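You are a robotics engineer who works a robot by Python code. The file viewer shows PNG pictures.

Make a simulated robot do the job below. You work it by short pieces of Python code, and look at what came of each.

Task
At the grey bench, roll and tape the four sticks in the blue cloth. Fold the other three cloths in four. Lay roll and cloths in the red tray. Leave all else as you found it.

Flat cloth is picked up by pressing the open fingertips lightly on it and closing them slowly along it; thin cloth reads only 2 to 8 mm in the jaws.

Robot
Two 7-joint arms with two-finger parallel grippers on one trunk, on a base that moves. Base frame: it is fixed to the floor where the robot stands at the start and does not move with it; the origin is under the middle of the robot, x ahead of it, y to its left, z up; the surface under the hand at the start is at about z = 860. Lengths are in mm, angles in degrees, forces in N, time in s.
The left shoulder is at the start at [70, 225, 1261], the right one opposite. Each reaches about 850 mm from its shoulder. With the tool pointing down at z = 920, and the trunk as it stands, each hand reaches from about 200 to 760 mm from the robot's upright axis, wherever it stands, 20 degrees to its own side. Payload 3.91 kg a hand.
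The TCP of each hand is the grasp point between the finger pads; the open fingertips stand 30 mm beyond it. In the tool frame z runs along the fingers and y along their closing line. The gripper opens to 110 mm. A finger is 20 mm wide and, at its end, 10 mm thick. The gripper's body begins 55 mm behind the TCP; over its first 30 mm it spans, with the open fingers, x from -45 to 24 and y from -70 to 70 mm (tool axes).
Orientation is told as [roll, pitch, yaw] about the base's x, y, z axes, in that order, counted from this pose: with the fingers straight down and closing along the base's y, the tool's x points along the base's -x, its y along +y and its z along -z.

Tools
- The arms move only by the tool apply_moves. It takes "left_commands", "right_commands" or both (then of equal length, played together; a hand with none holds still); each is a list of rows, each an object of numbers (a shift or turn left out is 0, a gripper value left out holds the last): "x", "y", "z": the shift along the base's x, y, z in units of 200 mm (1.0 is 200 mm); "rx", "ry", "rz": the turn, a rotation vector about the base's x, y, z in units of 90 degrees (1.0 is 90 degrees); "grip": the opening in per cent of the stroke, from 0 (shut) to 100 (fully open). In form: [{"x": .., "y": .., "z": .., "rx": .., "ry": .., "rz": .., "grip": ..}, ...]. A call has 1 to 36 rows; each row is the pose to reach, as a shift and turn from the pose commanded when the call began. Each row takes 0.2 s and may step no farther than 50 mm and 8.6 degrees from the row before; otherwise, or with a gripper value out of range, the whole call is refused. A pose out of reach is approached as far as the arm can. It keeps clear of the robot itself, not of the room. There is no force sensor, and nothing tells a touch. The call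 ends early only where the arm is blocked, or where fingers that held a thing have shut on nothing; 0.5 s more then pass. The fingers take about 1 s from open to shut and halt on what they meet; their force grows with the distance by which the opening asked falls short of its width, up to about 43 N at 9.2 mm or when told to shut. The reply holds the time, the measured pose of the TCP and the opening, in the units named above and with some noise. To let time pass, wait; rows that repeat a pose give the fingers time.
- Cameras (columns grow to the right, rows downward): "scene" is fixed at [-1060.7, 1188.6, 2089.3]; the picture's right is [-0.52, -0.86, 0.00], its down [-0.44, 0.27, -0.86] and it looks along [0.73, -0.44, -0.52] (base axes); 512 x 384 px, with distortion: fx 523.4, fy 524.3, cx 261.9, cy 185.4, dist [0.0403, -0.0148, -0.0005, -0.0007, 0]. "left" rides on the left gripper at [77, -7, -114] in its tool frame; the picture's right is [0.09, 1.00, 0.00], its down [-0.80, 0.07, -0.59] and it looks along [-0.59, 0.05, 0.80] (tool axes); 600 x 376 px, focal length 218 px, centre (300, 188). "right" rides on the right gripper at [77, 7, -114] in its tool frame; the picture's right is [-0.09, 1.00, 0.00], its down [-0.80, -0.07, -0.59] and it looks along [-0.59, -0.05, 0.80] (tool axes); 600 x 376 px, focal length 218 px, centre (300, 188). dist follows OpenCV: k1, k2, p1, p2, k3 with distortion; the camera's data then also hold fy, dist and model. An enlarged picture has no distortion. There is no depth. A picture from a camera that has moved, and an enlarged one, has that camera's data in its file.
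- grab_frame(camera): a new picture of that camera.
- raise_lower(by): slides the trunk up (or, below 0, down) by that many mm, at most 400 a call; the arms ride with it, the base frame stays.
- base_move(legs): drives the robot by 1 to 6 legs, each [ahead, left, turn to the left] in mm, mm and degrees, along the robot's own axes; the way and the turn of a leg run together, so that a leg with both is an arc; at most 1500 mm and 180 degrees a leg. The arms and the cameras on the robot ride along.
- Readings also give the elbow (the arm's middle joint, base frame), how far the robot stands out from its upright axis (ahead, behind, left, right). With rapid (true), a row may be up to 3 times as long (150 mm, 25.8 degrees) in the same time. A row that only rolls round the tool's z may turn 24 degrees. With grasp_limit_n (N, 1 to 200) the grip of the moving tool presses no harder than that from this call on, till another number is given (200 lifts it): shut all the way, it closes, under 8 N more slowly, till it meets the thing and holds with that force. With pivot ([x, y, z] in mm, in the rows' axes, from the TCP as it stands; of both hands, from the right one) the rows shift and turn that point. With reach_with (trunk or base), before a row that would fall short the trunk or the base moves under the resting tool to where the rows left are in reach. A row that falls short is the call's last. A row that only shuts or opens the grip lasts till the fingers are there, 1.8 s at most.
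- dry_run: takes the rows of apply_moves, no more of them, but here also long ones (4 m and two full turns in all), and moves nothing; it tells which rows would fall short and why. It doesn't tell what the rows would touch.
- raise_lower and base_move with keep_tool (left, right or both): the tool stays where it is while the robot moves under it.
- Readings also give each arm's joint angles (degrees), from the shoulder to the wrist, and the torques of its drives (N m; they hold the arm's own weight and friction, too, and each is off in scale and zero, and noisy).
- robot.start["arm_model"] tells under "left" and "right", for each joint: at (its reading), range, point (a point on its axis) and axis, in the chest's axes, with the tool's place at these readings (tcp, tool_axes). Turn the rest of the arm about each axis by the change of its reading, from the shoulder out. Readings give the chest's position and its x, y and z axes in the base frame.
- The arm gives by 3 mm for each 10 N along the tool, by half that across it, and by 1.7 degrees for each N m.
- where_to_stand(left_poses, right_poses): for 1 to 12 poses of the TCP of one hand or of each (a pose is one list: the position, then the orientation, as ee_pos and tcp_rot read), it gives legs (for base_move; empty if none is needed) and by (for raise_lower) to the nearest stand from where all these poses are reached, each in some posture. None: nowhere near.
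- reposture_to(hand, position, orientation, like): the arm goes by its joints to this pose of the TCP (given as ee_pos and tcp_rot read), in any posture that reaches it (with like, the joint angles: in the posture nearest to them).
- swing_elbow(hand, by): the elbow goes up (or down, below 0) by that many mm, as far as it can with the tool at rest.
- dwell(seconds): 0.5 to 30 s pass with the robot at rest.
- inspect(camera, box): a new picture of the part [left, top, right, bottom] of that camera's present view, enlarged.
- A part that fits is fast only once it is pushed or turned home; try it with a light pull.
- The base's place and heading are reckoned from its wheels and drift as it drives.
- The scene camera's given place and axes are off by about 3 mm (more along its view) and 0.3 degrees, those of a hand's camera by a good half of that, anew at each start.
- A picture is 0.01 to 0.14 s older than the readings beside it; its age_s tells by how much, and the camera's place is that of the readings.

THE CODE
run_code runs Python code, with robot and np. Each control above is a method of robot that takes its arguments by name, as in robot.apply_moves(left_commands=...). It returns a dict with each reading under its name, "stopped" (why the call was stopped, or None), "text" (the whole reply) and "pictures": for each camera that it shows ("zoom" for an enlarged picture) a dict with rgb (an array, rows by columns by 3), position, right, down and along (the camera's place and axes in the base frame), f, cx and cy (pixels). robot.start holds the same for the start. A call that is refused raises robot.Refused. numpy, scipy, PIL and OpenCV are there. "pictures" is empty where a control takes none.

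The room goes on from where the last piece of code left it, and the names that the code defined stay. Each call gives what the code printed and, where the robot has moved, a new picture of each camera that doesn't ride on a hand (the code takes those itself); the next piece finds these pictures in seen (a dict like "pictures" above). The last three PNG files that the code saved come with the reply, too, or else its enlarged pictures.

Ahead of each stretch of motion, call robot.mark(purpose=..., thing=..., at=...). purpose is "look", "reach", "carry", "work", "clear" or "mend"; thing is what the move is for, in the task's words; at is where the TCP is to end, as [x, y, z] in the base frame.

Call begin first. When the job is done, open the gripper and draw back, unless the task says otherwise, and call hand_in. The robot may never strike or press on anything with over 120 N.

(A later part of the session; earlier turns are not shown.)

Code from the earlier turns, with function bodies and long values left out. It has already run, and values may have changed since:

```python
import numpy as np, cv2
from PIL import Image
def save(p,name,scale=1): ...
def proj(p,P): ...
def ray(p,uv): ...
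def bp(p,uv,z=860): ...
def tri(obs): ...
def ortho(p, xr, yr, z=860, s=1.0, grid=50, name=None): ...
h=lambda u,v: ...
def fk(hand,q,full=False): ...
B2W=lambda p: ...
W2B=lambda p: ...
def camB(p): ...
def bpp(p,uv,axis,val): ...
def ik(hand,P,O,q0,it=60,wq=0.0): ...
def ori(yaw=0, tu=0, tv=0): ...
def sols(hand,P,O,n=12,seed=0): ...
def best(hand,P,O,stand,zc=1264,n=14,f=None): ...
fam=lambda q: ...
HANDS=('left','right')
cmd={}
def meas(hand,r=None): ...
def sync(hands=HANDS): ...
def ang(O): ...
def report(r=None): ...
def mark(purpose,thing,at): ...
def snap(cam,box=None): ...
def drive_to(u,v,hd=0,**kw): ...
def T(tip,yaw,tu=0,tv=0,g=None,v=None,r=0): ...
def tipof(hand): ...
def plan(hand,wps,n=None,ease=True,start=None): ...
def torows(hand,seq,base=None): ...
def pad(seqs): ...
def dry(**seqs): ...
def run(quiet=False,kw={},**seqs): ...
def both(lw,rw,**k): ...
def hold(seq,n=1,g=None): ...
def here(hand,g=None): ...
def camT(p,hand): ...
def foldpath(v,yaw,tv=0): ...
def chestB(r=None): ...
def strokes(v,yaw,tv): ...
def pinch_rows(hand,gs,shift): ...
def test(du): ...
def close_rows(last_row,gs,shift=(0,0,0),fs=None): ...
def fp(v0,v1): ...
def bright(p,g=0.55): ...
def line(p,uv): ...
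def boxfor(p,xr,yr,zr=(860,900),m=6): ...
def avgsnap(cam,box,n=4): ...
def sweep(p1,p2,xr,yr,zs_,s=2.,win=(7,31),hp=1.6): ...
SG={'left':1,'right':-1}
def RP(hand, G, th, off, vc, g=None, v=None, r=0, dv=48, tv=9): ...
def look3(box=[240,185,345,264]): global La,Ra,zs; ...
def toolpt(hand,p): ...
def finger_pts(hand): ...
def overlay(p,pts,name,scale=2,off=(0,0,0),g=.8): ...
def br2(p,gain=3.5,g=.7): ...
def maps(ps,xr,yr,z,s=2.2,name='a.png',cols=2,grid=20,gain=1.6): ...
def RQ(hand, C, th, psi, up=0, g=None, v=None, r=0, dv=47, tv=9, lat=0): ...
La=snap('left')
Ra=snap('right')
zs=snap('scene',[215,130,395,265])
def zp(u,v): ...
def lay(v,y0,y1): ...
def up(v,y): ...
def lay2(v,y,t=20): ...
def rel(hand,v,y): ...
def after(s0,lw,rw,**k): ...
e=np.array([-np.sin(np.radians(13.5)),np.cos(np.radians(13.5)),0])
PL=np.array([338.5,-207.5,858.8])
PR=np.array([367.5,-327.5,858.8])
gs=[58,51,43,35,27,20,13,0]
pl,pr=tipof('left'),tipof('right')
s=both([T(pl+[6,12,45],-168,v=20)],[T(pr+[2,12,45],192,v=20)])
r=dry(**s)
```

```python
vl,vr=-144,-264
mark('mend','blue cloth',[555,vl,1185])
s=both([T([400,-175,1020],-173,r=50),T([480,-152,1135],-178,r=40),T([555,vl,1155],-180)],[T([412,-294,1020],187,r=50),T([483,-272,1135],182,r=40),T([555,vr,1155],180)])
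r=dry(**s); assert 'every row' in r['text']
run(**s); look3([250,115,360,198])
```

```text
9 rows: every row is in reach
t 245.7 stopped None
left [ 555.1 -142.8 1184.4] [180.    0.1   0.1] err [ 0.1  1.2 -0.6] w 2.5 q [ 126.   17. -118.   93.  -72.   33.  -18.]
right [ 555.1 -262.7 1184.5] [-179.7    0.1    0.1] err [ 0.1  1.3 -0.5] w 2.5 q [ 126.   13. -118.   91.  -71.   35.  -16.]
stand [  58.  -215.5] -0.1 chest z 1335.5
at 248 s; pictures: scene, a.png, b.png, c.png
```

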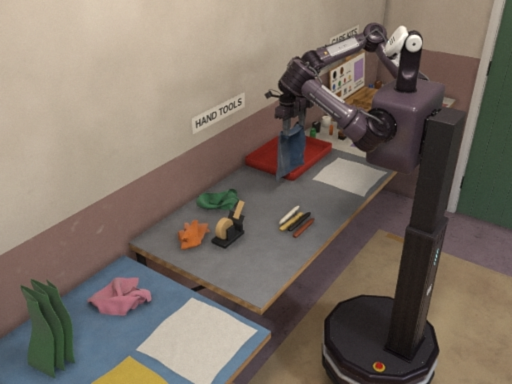

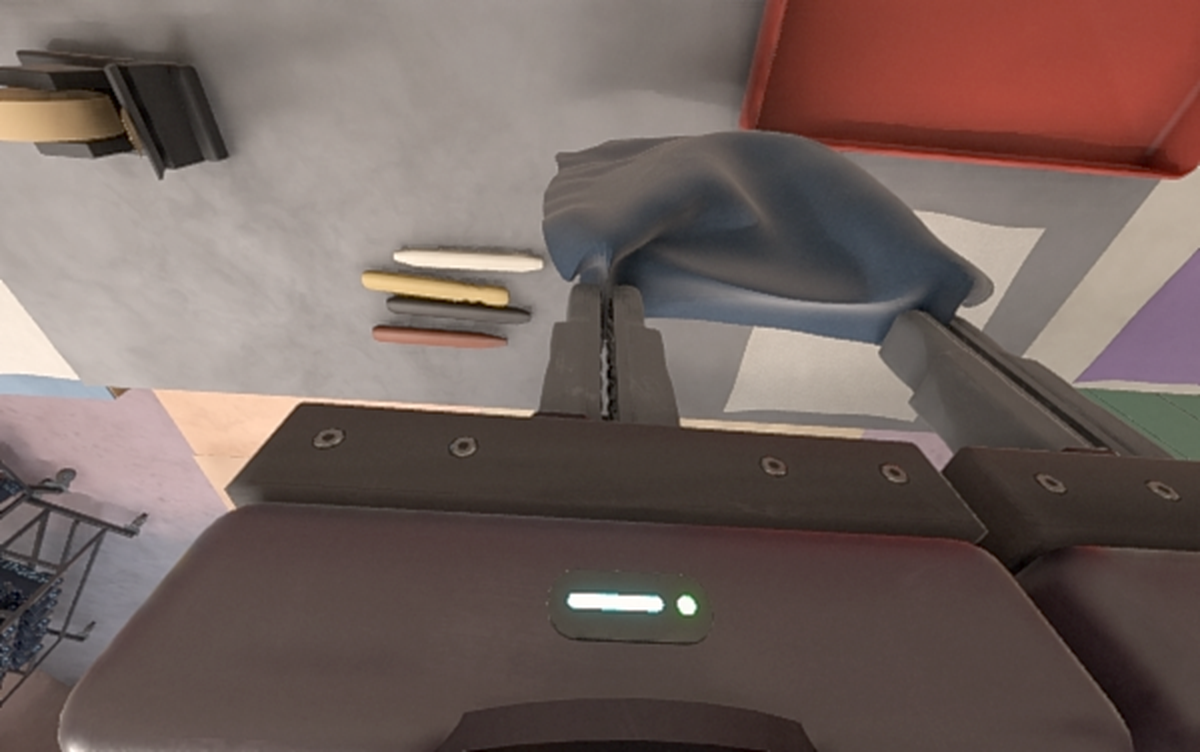

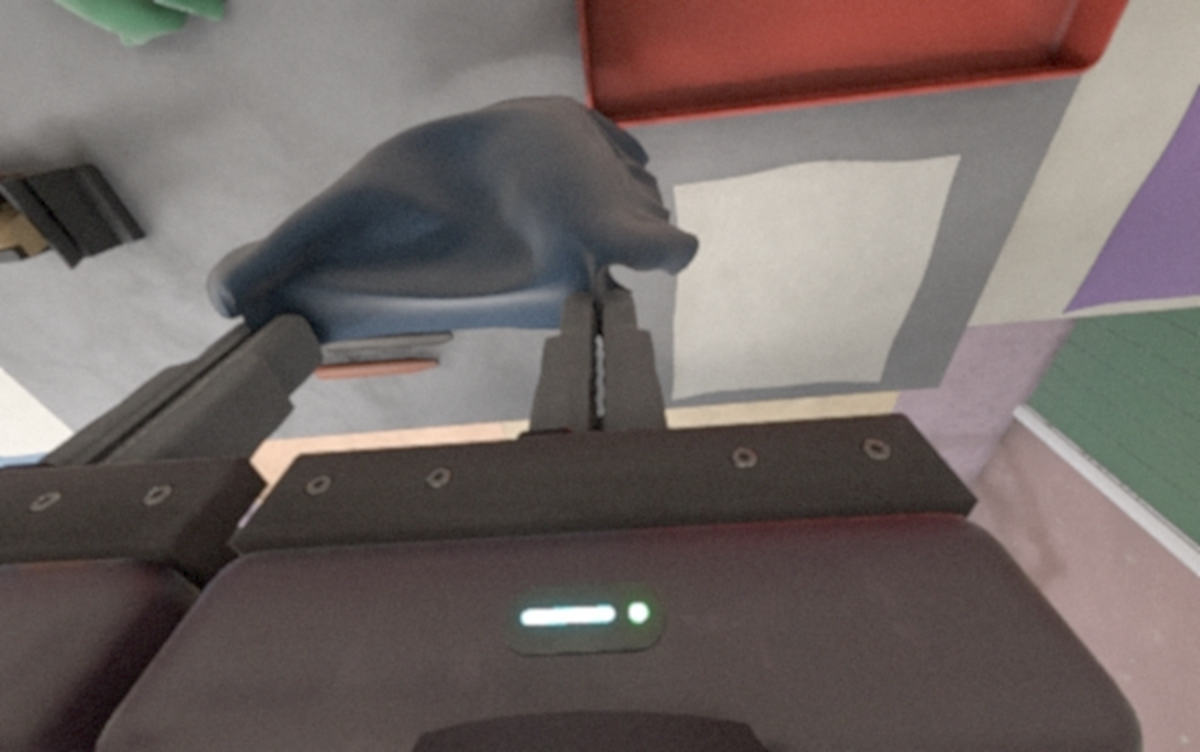

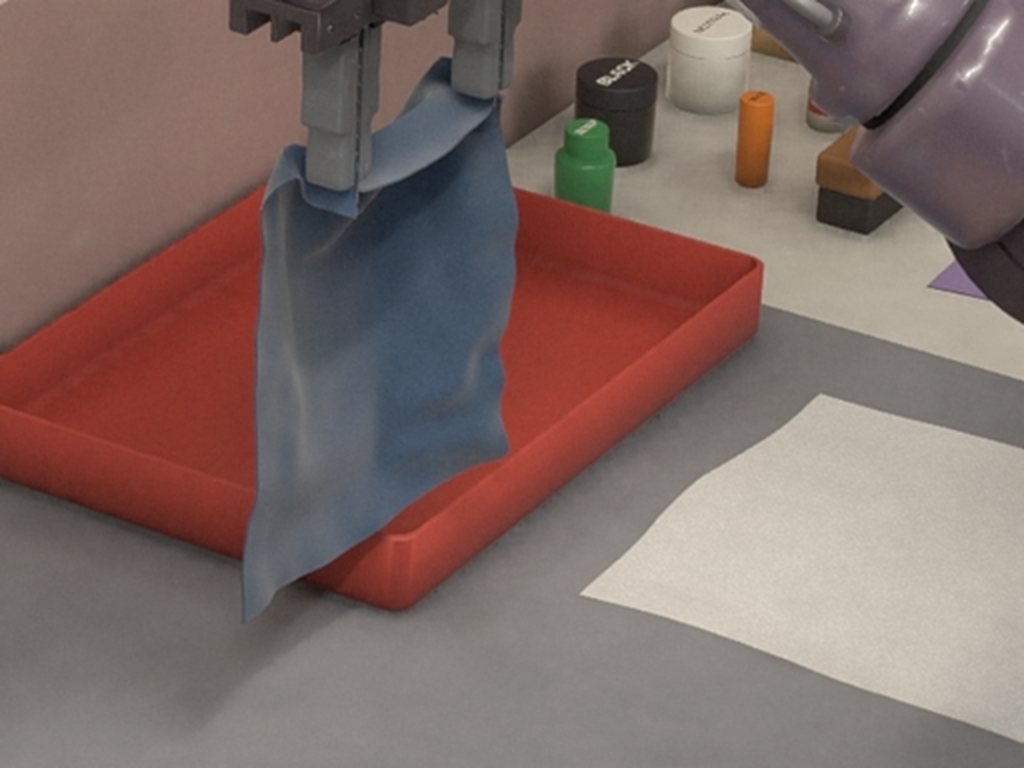

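```python
print('BL',tri([(zs,h(245,622)),(La,h(557,153))]))
for u in (570,580,590,600): print('BR',u,bpp(zs,h(508,453),0,u))
zr=avgsnap('right',[250,30,380,150],6); Image.fromarray(bright(zr,.5)).resize((1200,752),Image.LANCZOS).save('a.png')
z1=avgsnap('scene',[268,140,318,190],4); Image.fromarray(bright(z1,.6)).resize((1024,768),Image.LANCZOS).save('b.png')
for q in ((676,186),(960,156),(882,380),(672,398)): print('white',bp(Ra,h(*q),861))
```

```text
BL (array([ 571.4, -108.7,  940.5]), [array([ 1.9, -0.1]), array([-0.7, -1.3])])
BR 570 [ 570.  -340.8  925.8]
BR 580 [ 580.  -358.4  914.7]
BR 590 [ 590.  -376.1  903.7]
BR 600 [ 600.  -393.7  892.7]
white [ 525.8 -332.   861. ]
white [ 529.7 -588.9  861. ]
white [ 273.  -594.8  861. ]
white [ 266.3 -331.7  861. ]
at 249 s; pictures: a.png, b.png
```

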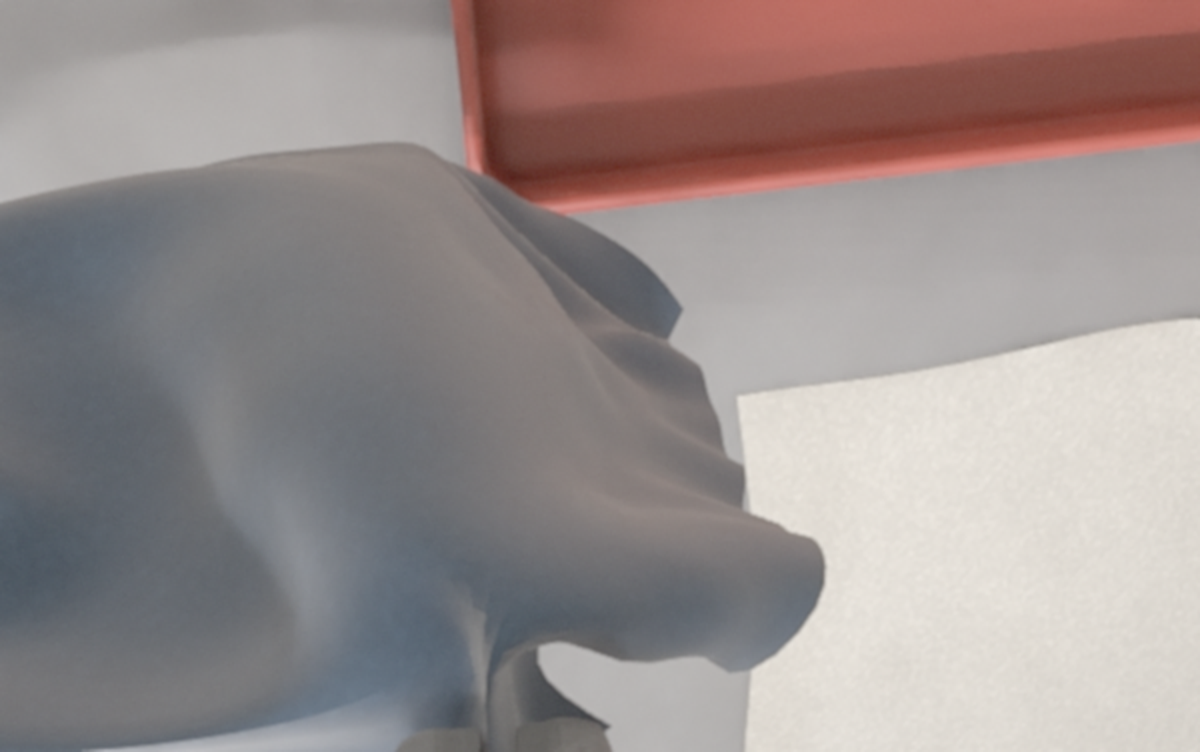

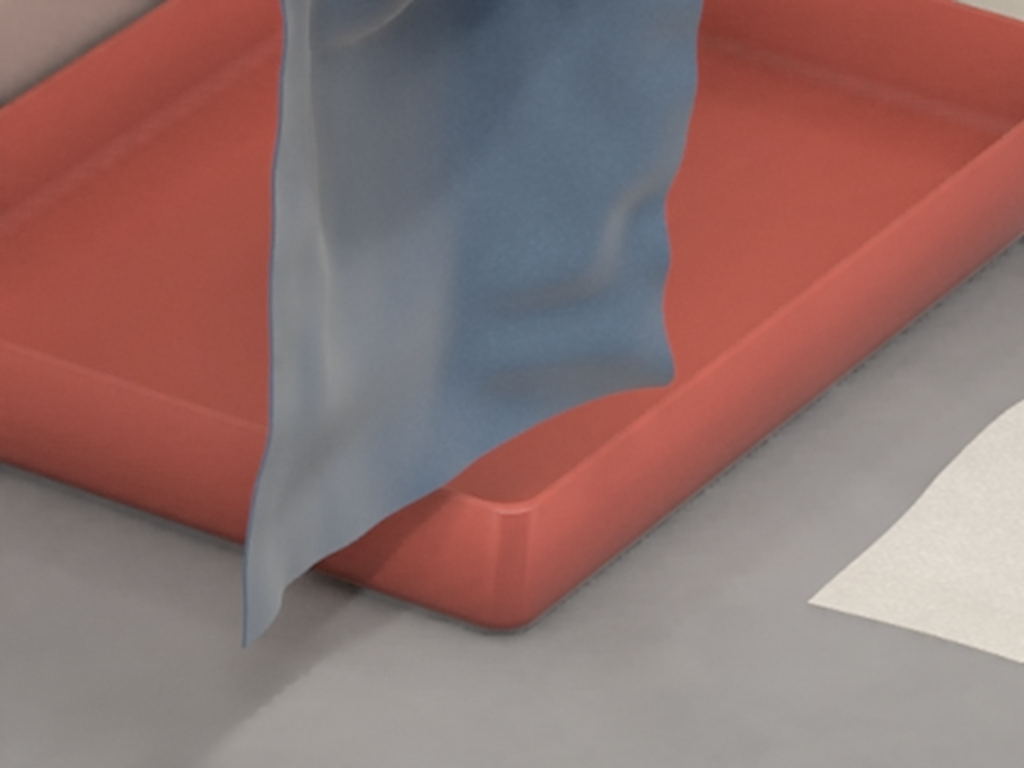

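```python
vl,vr=-149,-269
mark('mend','blue cloth',[268,vl,897])
def lay3(v,y): return [T([546,v,1090],y,r=10),T([530,v,1068],y,r=10,v=24),T([478,v,1056],y,r=15,v=24),T([440,v,1030],y,v=28)]
s=both(lay3(vl,-180),lay3(vr,180)); r=dry(**s); assert 'every row' in r['text']
run(**s); look3([265,135,365,210])
```

```text
8 rows: every row is in reach
t 251.3 stopped None
left [ 439.6 -147.  1060. ] [180.    0.1   0.1] err [-0.4  2.   0. ] w 2.5 q [ 114.   23. -118.  118.  -64.   11.    2.]
right [ 439.7 -267.3 1060.8] [-179.8    0.1    0.1] err [-0.3  1.7  0.8] w 2.5 q [ 115.   20. -118.  117.  -63.   12.    4.]
stand [  58.  -215.5] -0.1 chest z 1335.8
at 252 s; pictures: scene, a.png, b.png, c.png
```

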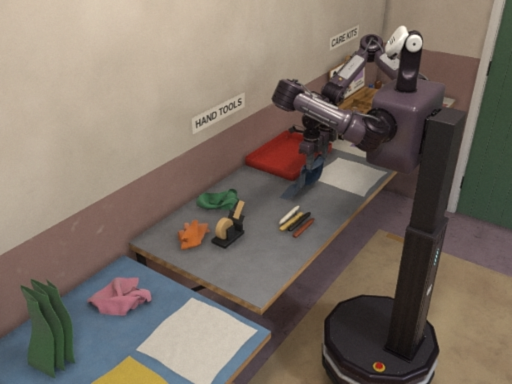

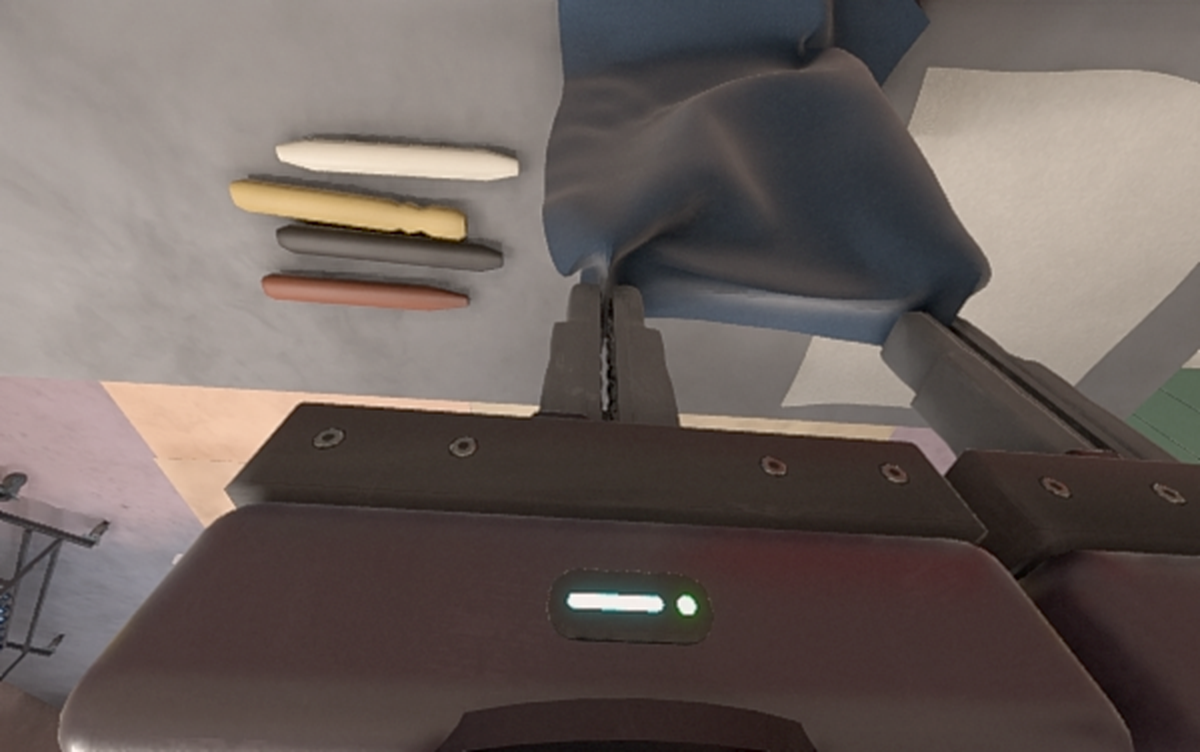

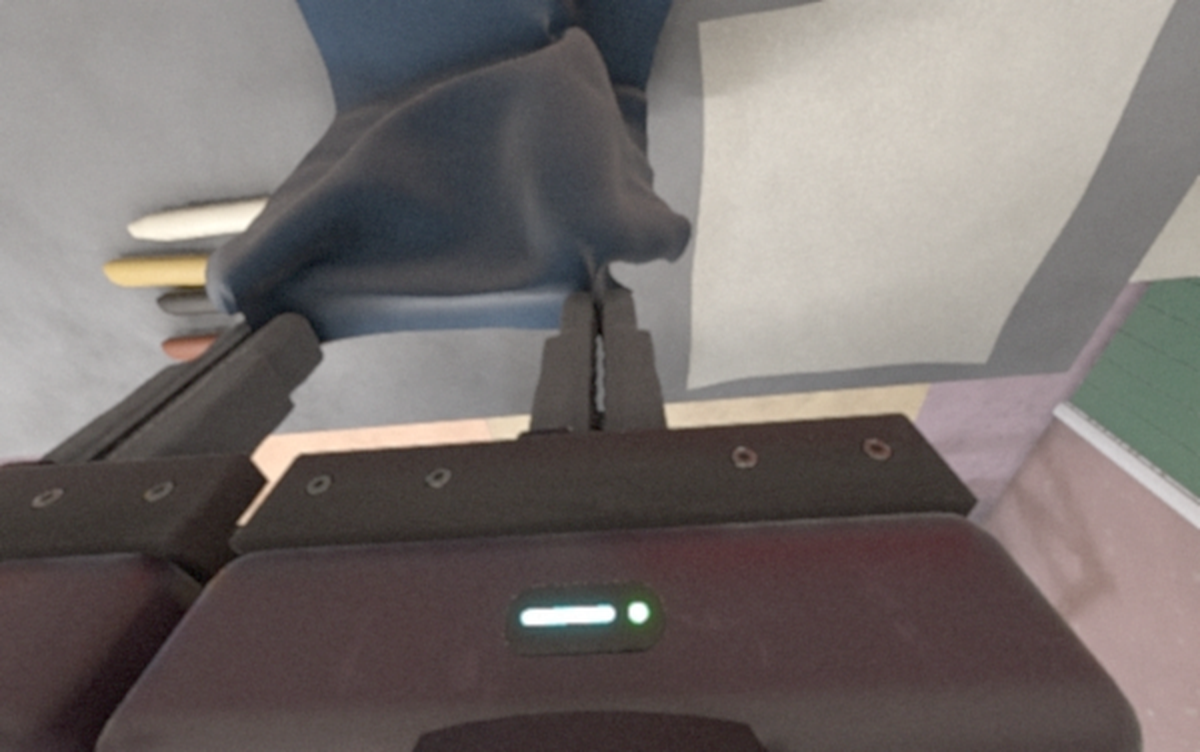

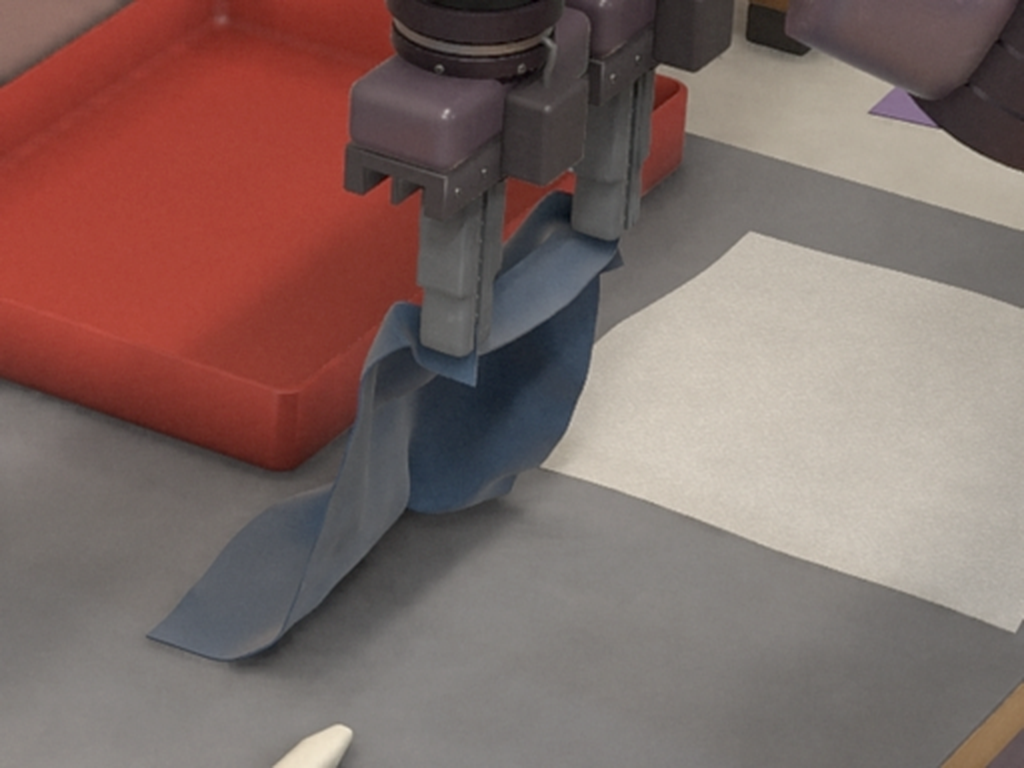

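```python
def lay4(v,y): return [T([385,v,978],y,r=30,v=34),T([322,v,910],y,r=30,v=32),T([285,v,878],y,r=10,v=24),T([272,v,865],y,v=16)]
s=both(lay4(vl,-180),lay4(vr,180)); r=dry(**s); assert 'every row' in r['text']
run(**s,quiet=True)
mark('clear','blue cloth',[351,25,965])
s0={k:[(cmd[k][0]+[0,SG[k]*d,0],cmd[k][1],g) for d,g in ((2,22),(10,44),(18,56),(18,56))] for k in HANDS}
lw=[T([274,vl+18,915],-178,g=56,v=30,r=20),T([310,-60,945],-135,g=40,r=40),T([351.2,24.8,935],-90,g=27)]
rw=[T([274,vr-18,915],180,g=56,v=30,r=20),T([400,-385,1010],180,g=70)]
s=after(s0,lw,rw); r=dry(**s); assert 'every row' in r['text']
run(**s); look3([275,160,365,228])
maps([Ra,zs],(240,580),(-380,-60),862,s=2.2,name='b.png',gain=1.3)
```

```text
10 rows: every row is in reach
18 rows: every row is in reach
t 258.7 stopped None
left [350.3  26.5 965.2] [-90.   -0.1   0.2] err [-0.9  1.7  0.2] w 27.8 q [  97.   66. -124.  134.  -67.  -17.   64.]
right [ 399.  -383.2 1040.6] [-179.8   -0.    -0. ] err [-1.   1.8  0.6] w 71.0 q [ 115.   45. -124.  132.  -67.    2.   -8.]
stand [  58.  -215.5] -0.1 chest z 1334.6
at 259 s; pictures: scene, a.png, c.png, b.png
```

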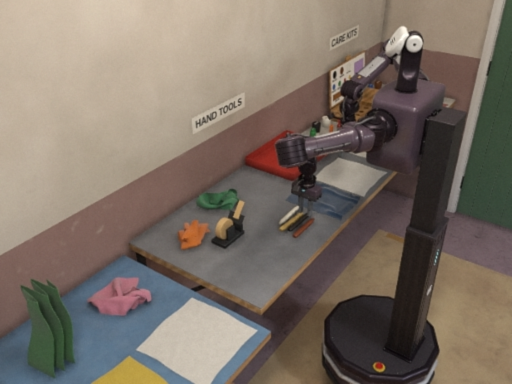

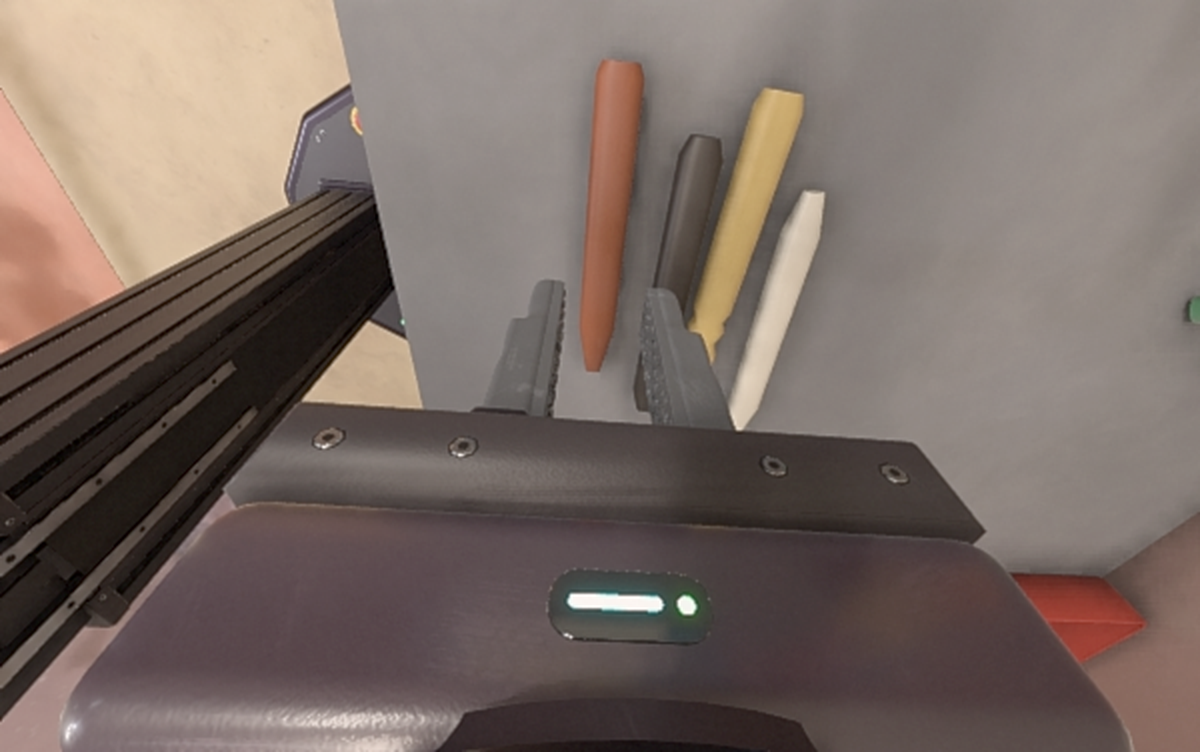

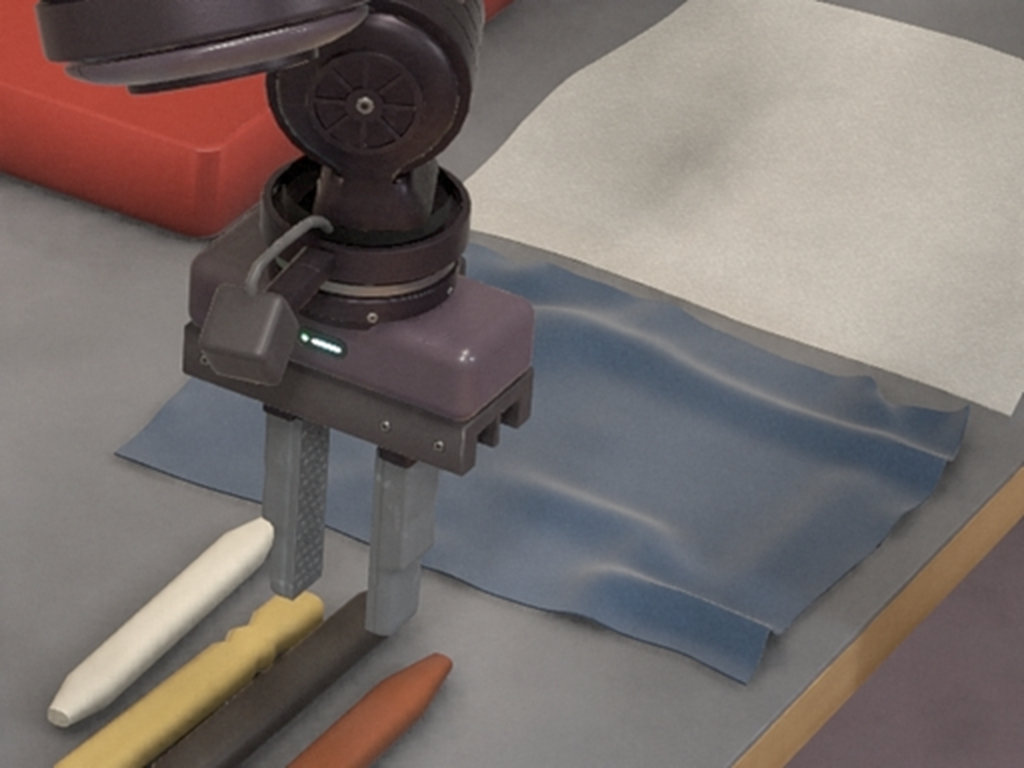

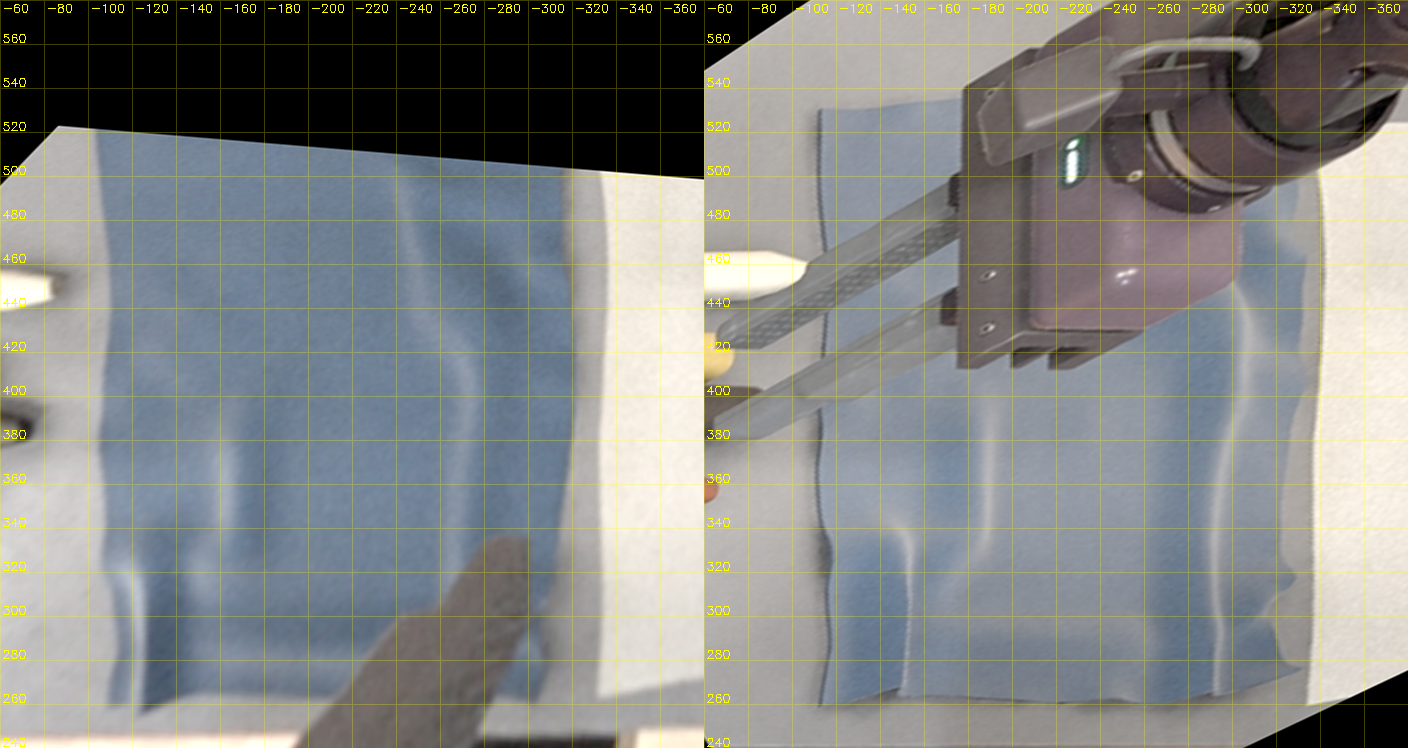

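```python
zl=avgsnap('left',[220,15,460,230]); 
maps([zl],(320,480),(-110,120),872,s=5,name='a.png',cols=1,grid=10,gain=1.0)
```

```text
at 259 s; pictures: a.png
```

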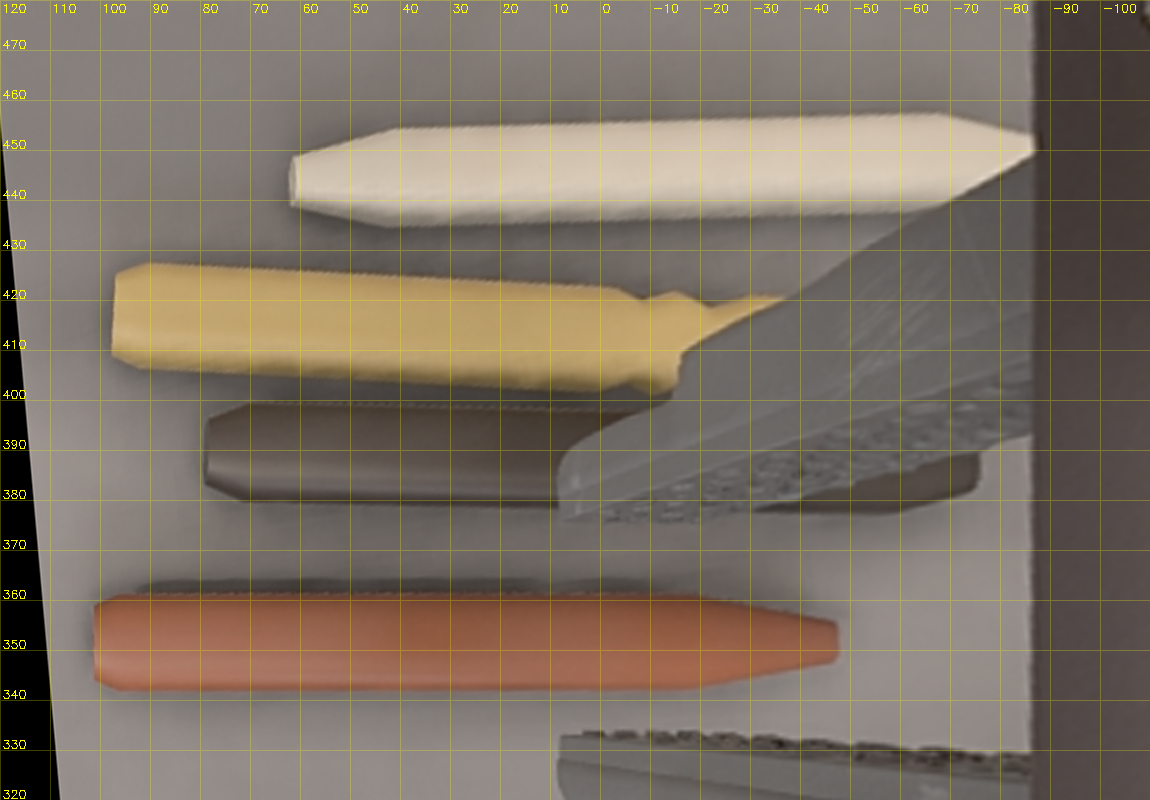

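```python
mark('reach','sticks',[381,23,894])
w=[T([338,-94,905],-90,g=88,r=15),T([338,-94,866],-90,v=25,r=3),T([338.5,-64.5,866],-90,v=14),T([339,-67,893],-90,v=28,r=6),T([381.3,22,895],-90,r=8)]
s=dict(left=plan('left',w)); r=dry(**s); assert 'every row' in r['text']
run(**s)
zl=avgsnap('left',[180,0,460,230]); maps([zl],(320,480),(-110,120),872,s=5,name='a.png',cols=1,grid=10,gain=1.0)
```

```text
11 rows: every row is in reach
t 261.4 stopped None
left [380.7  24.5 925.2] [-90.2   0.1   0.3] err [-0.6  2.5  0.2] w 87.8 q [  89.   60. -122.  124.  -61.  -18.   59.]
right [ 399.3 -383.5 1040.6] [-179.8   -0.    -0. ] err [-0.7  1.5  0.6] w 71.0 q [ 115.   45. -124.  132.  -67.    2.   -8.]
stand [  58.  -215.5] -0.1 chest z 1335.4
at 261 s; pictures: scene, a.png
```

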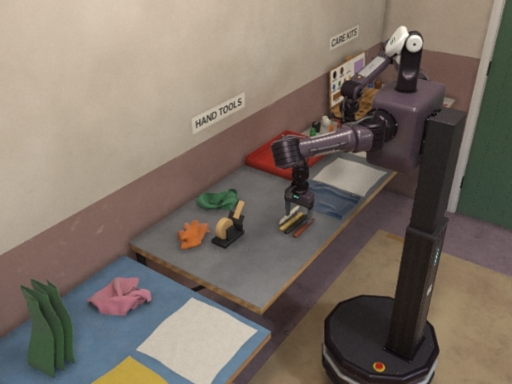

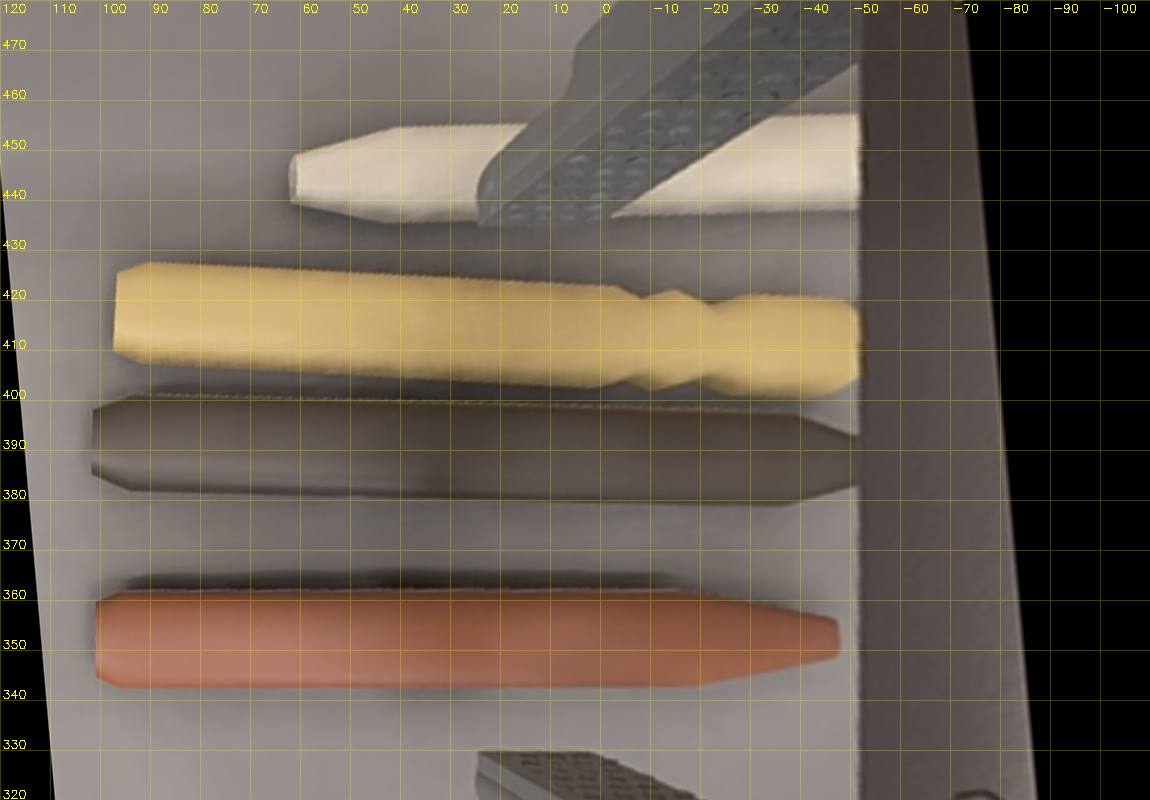

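```python
s=plan('left',[T([382,23,864],-90,v=16)]); s+= [(s[-1][0],s[-1][1],g) for g in (78,68,60)]
run(left=s,quiet=True,kw=dict(grasp_limit_n=14))
run(left=here('left',0),kw=dict(grasp_limit_n=14))
La=snap('left'); Image.fromarray(bright(La,.7)).resize((1200,752),Image.LANCZOS).save('a.png')
```

```text
t 269.3 stopped None
left [381.3  24.9 894.3] [-89.9   0.1  -0.1] err [-0.7  1.9  0.3] w 58.5 q [  85.   58. -123.  120.  -57.  -20.   57.]
right [ 399.2 -383.5 1040.6] [-179.8   -0.    -0. ] err [-0.8  1.5  0.6] w 71.0 q [ 115.   45. -124.  132.  -67.    2.   -8.]
stand [  58.  -215.5] -0.1 chest z 1335.4
at 270 s; pictures: scene, a.png
```

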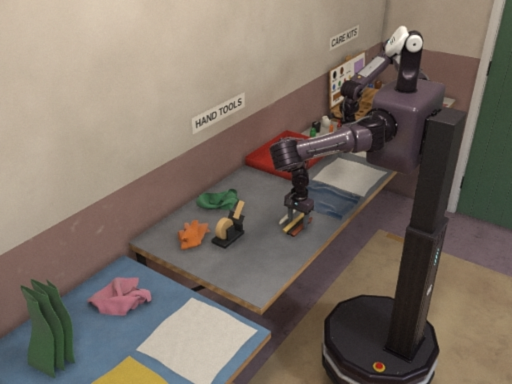

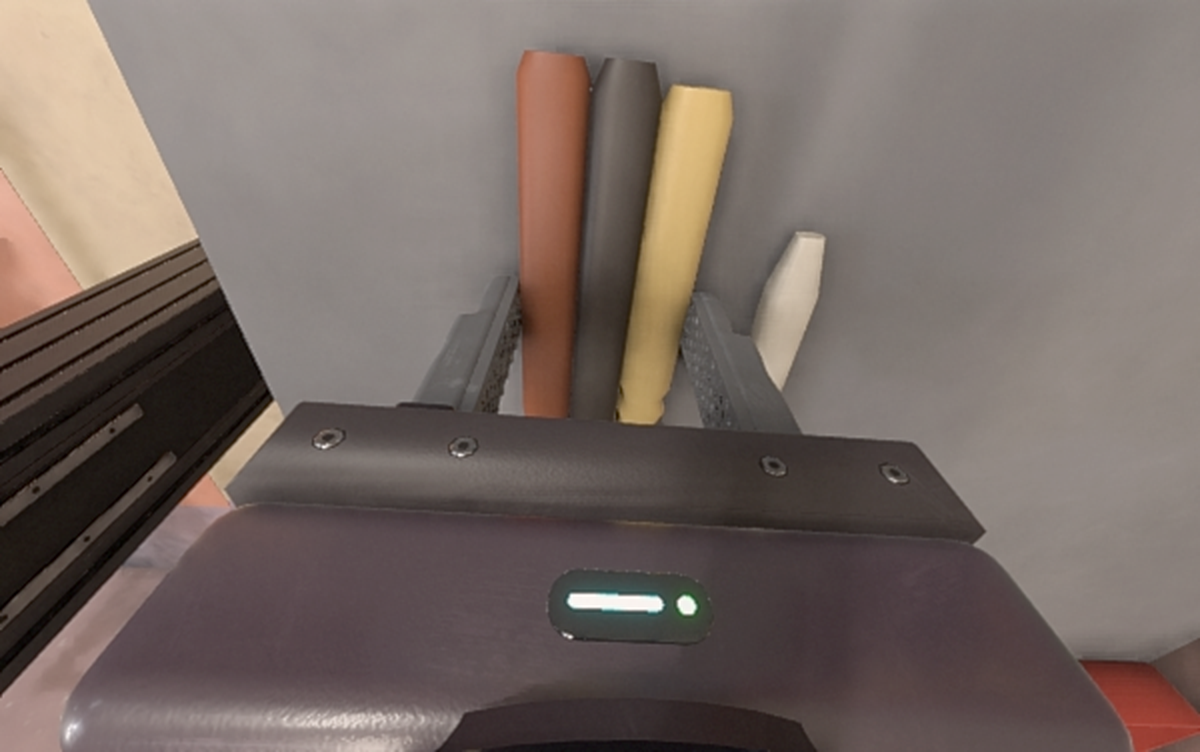

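```python
mark('carry','sticks',[387,-213,896])
w=[T([382,21,889],-90,v=14,r=8),T([387,-214,891],-90,v=36,r=10),T([387.5,-214.5,866],-90,v=12)]
s=dict(left=plan('left',w)); r=dry(**s); assert 'every row' in r['text']
run(**s); look3([275,160,365,228])
```

```text
11 rows: every row is in reach
t 273.9 stopped None
left [ 386.8 -213.5  895.9] [-89.9  -0.1   0.1] err [-0.7  1.  -0.1] w 58.5 q [  78.   12. -112.  102.  -68.  -17.   90.]
right [ 399.1 -384.9 1040.4] [-179.7    0.    -0.1] err [-0.9  0.1  0.4] w 71.0 q [ 115.   45. -124.  132.  -67.    2.   -8.]
stand [  58.  -215.5] -0.1 chest z 1335.7
at 276 s; pictures: scene, a.png, b.png, c.png
```

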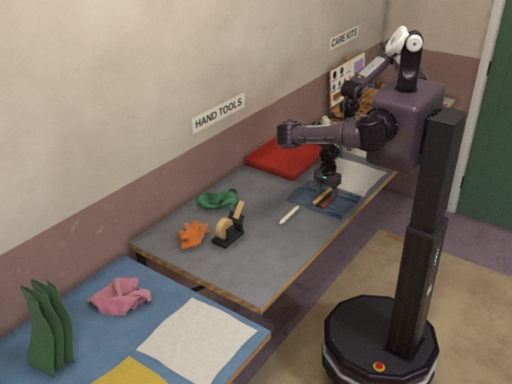

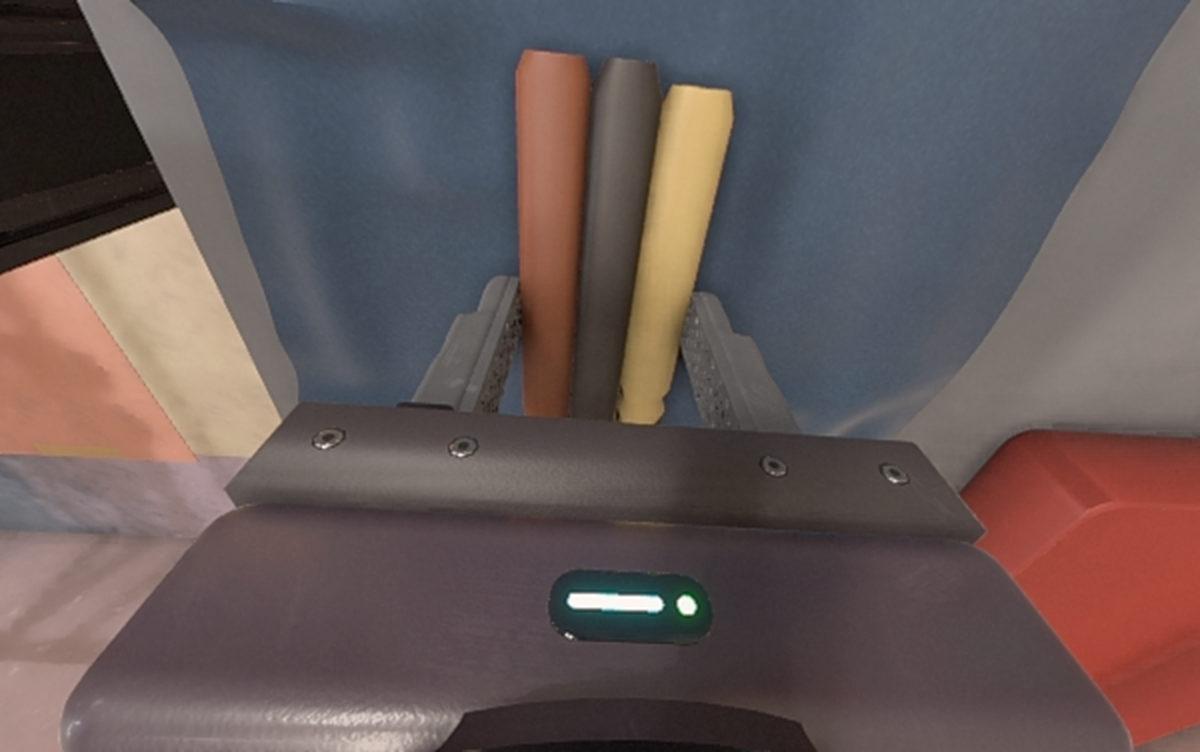

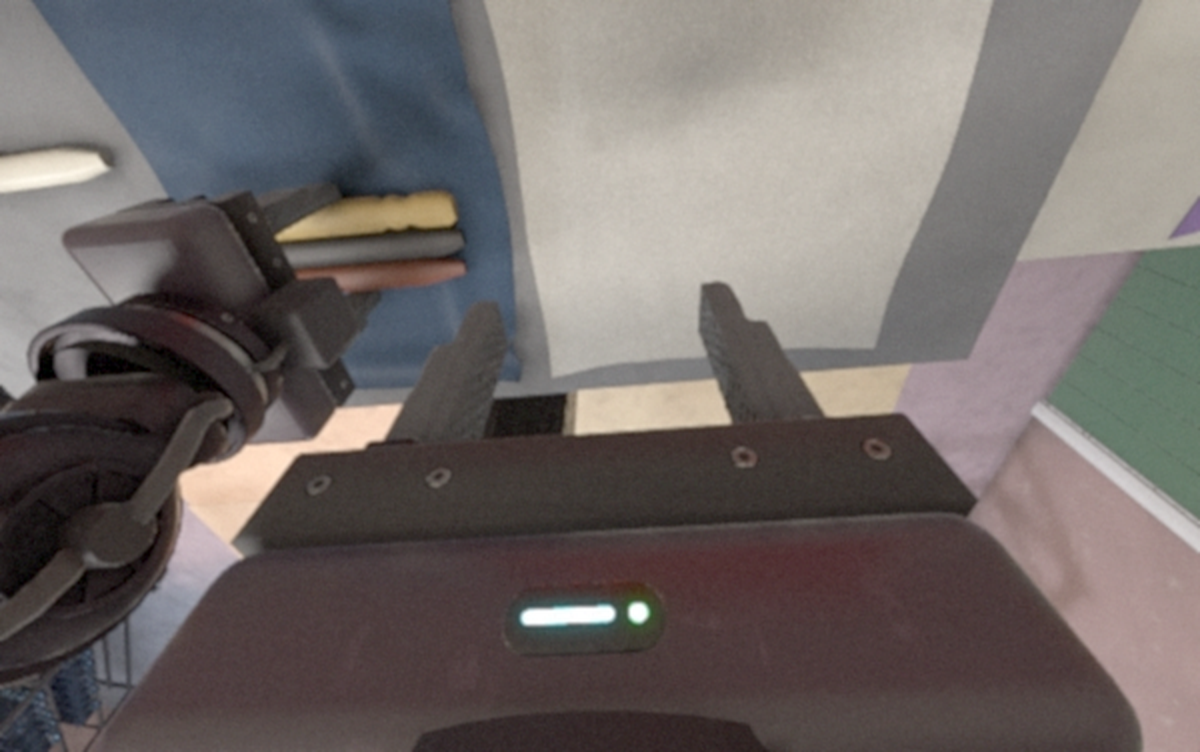

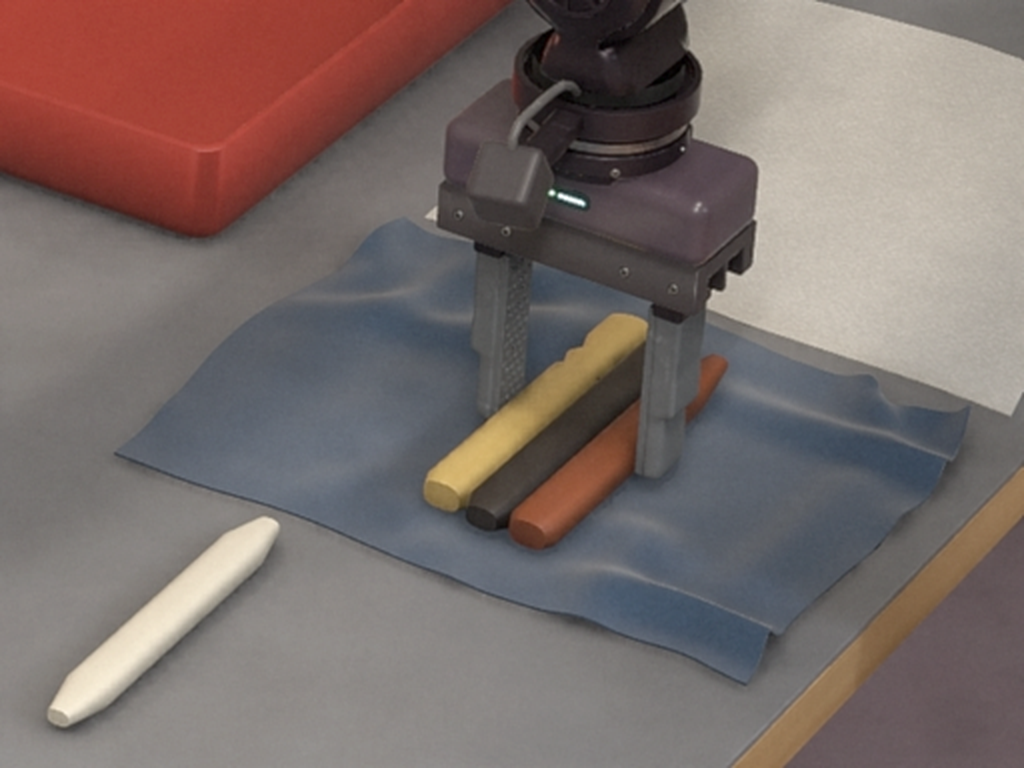

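```python
mark('reach','white stick',[447,-13,894])
s0=hold(here('left',74),1)
w=[T([387.5,-214,905],-90,g=74,v=28,r=12),T([446.5,-15,903],-88.3,g=40,r=20),T([446.5,-15,864],-88.3,v=22)]
s=dict(left=s0+plan('left',w,start=s0[-1])); r=dry(**s); assert 'every row' in r['text']
run(**s,quiet=True); run(left=here('left',0),kw=dict(grasp_limit_n=18))
mark('carry','white stick',[377,-213,913])
w=[T([444,-20,898],-88.5,v=26,r=12),T([377.7,-214,902],-90,v=38,r=8)]
s=dict(left=plan('left',w)); r=dry(**s); assert 'every row' in r['text']
run(**s); look3([285,165,355,218])
```

```text
11 rows: every row is in reach
t 282.1 stopped None
left [446.1 -13.1 894.3] [-88.4  -0.2  -0. ] err [-0.4  1.9  0.3] w 16.6 q [  84.   46. -118.  108.  -60.  -14.   61.]
right [ 399.1 -383.8 1040.6] [-179.8   -0.    -0. ] err [-0.9  1.2  0.6] w 71.0 q [ 115.   45. -124.  132.  -67.    2.   -8.]
stand [  58.  -215.5] -0.1 chest z 1335.0
8 rows: every row is in reach
t 284.9 stopped None
left [ 376.6 -212.7  932.1] [-89.8  -0.   -0. ] err [-1.1  1.3  0.1] w 16.6 q [  83.   12. -111.  108.  -71.  -14.   96.]
right [ 399.1 -384.9 1040.4] [-179.7    0.    -0.1] err [-0.9  0.1  0.4] w 71.0 q [ 115.   45. -124.  132.  -67.    2.   -8.]
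stand [  58.  -215.5] -0.1 chest z 1335.2
at 285 s; pictures: scene, a.png, b.png, c.png
```

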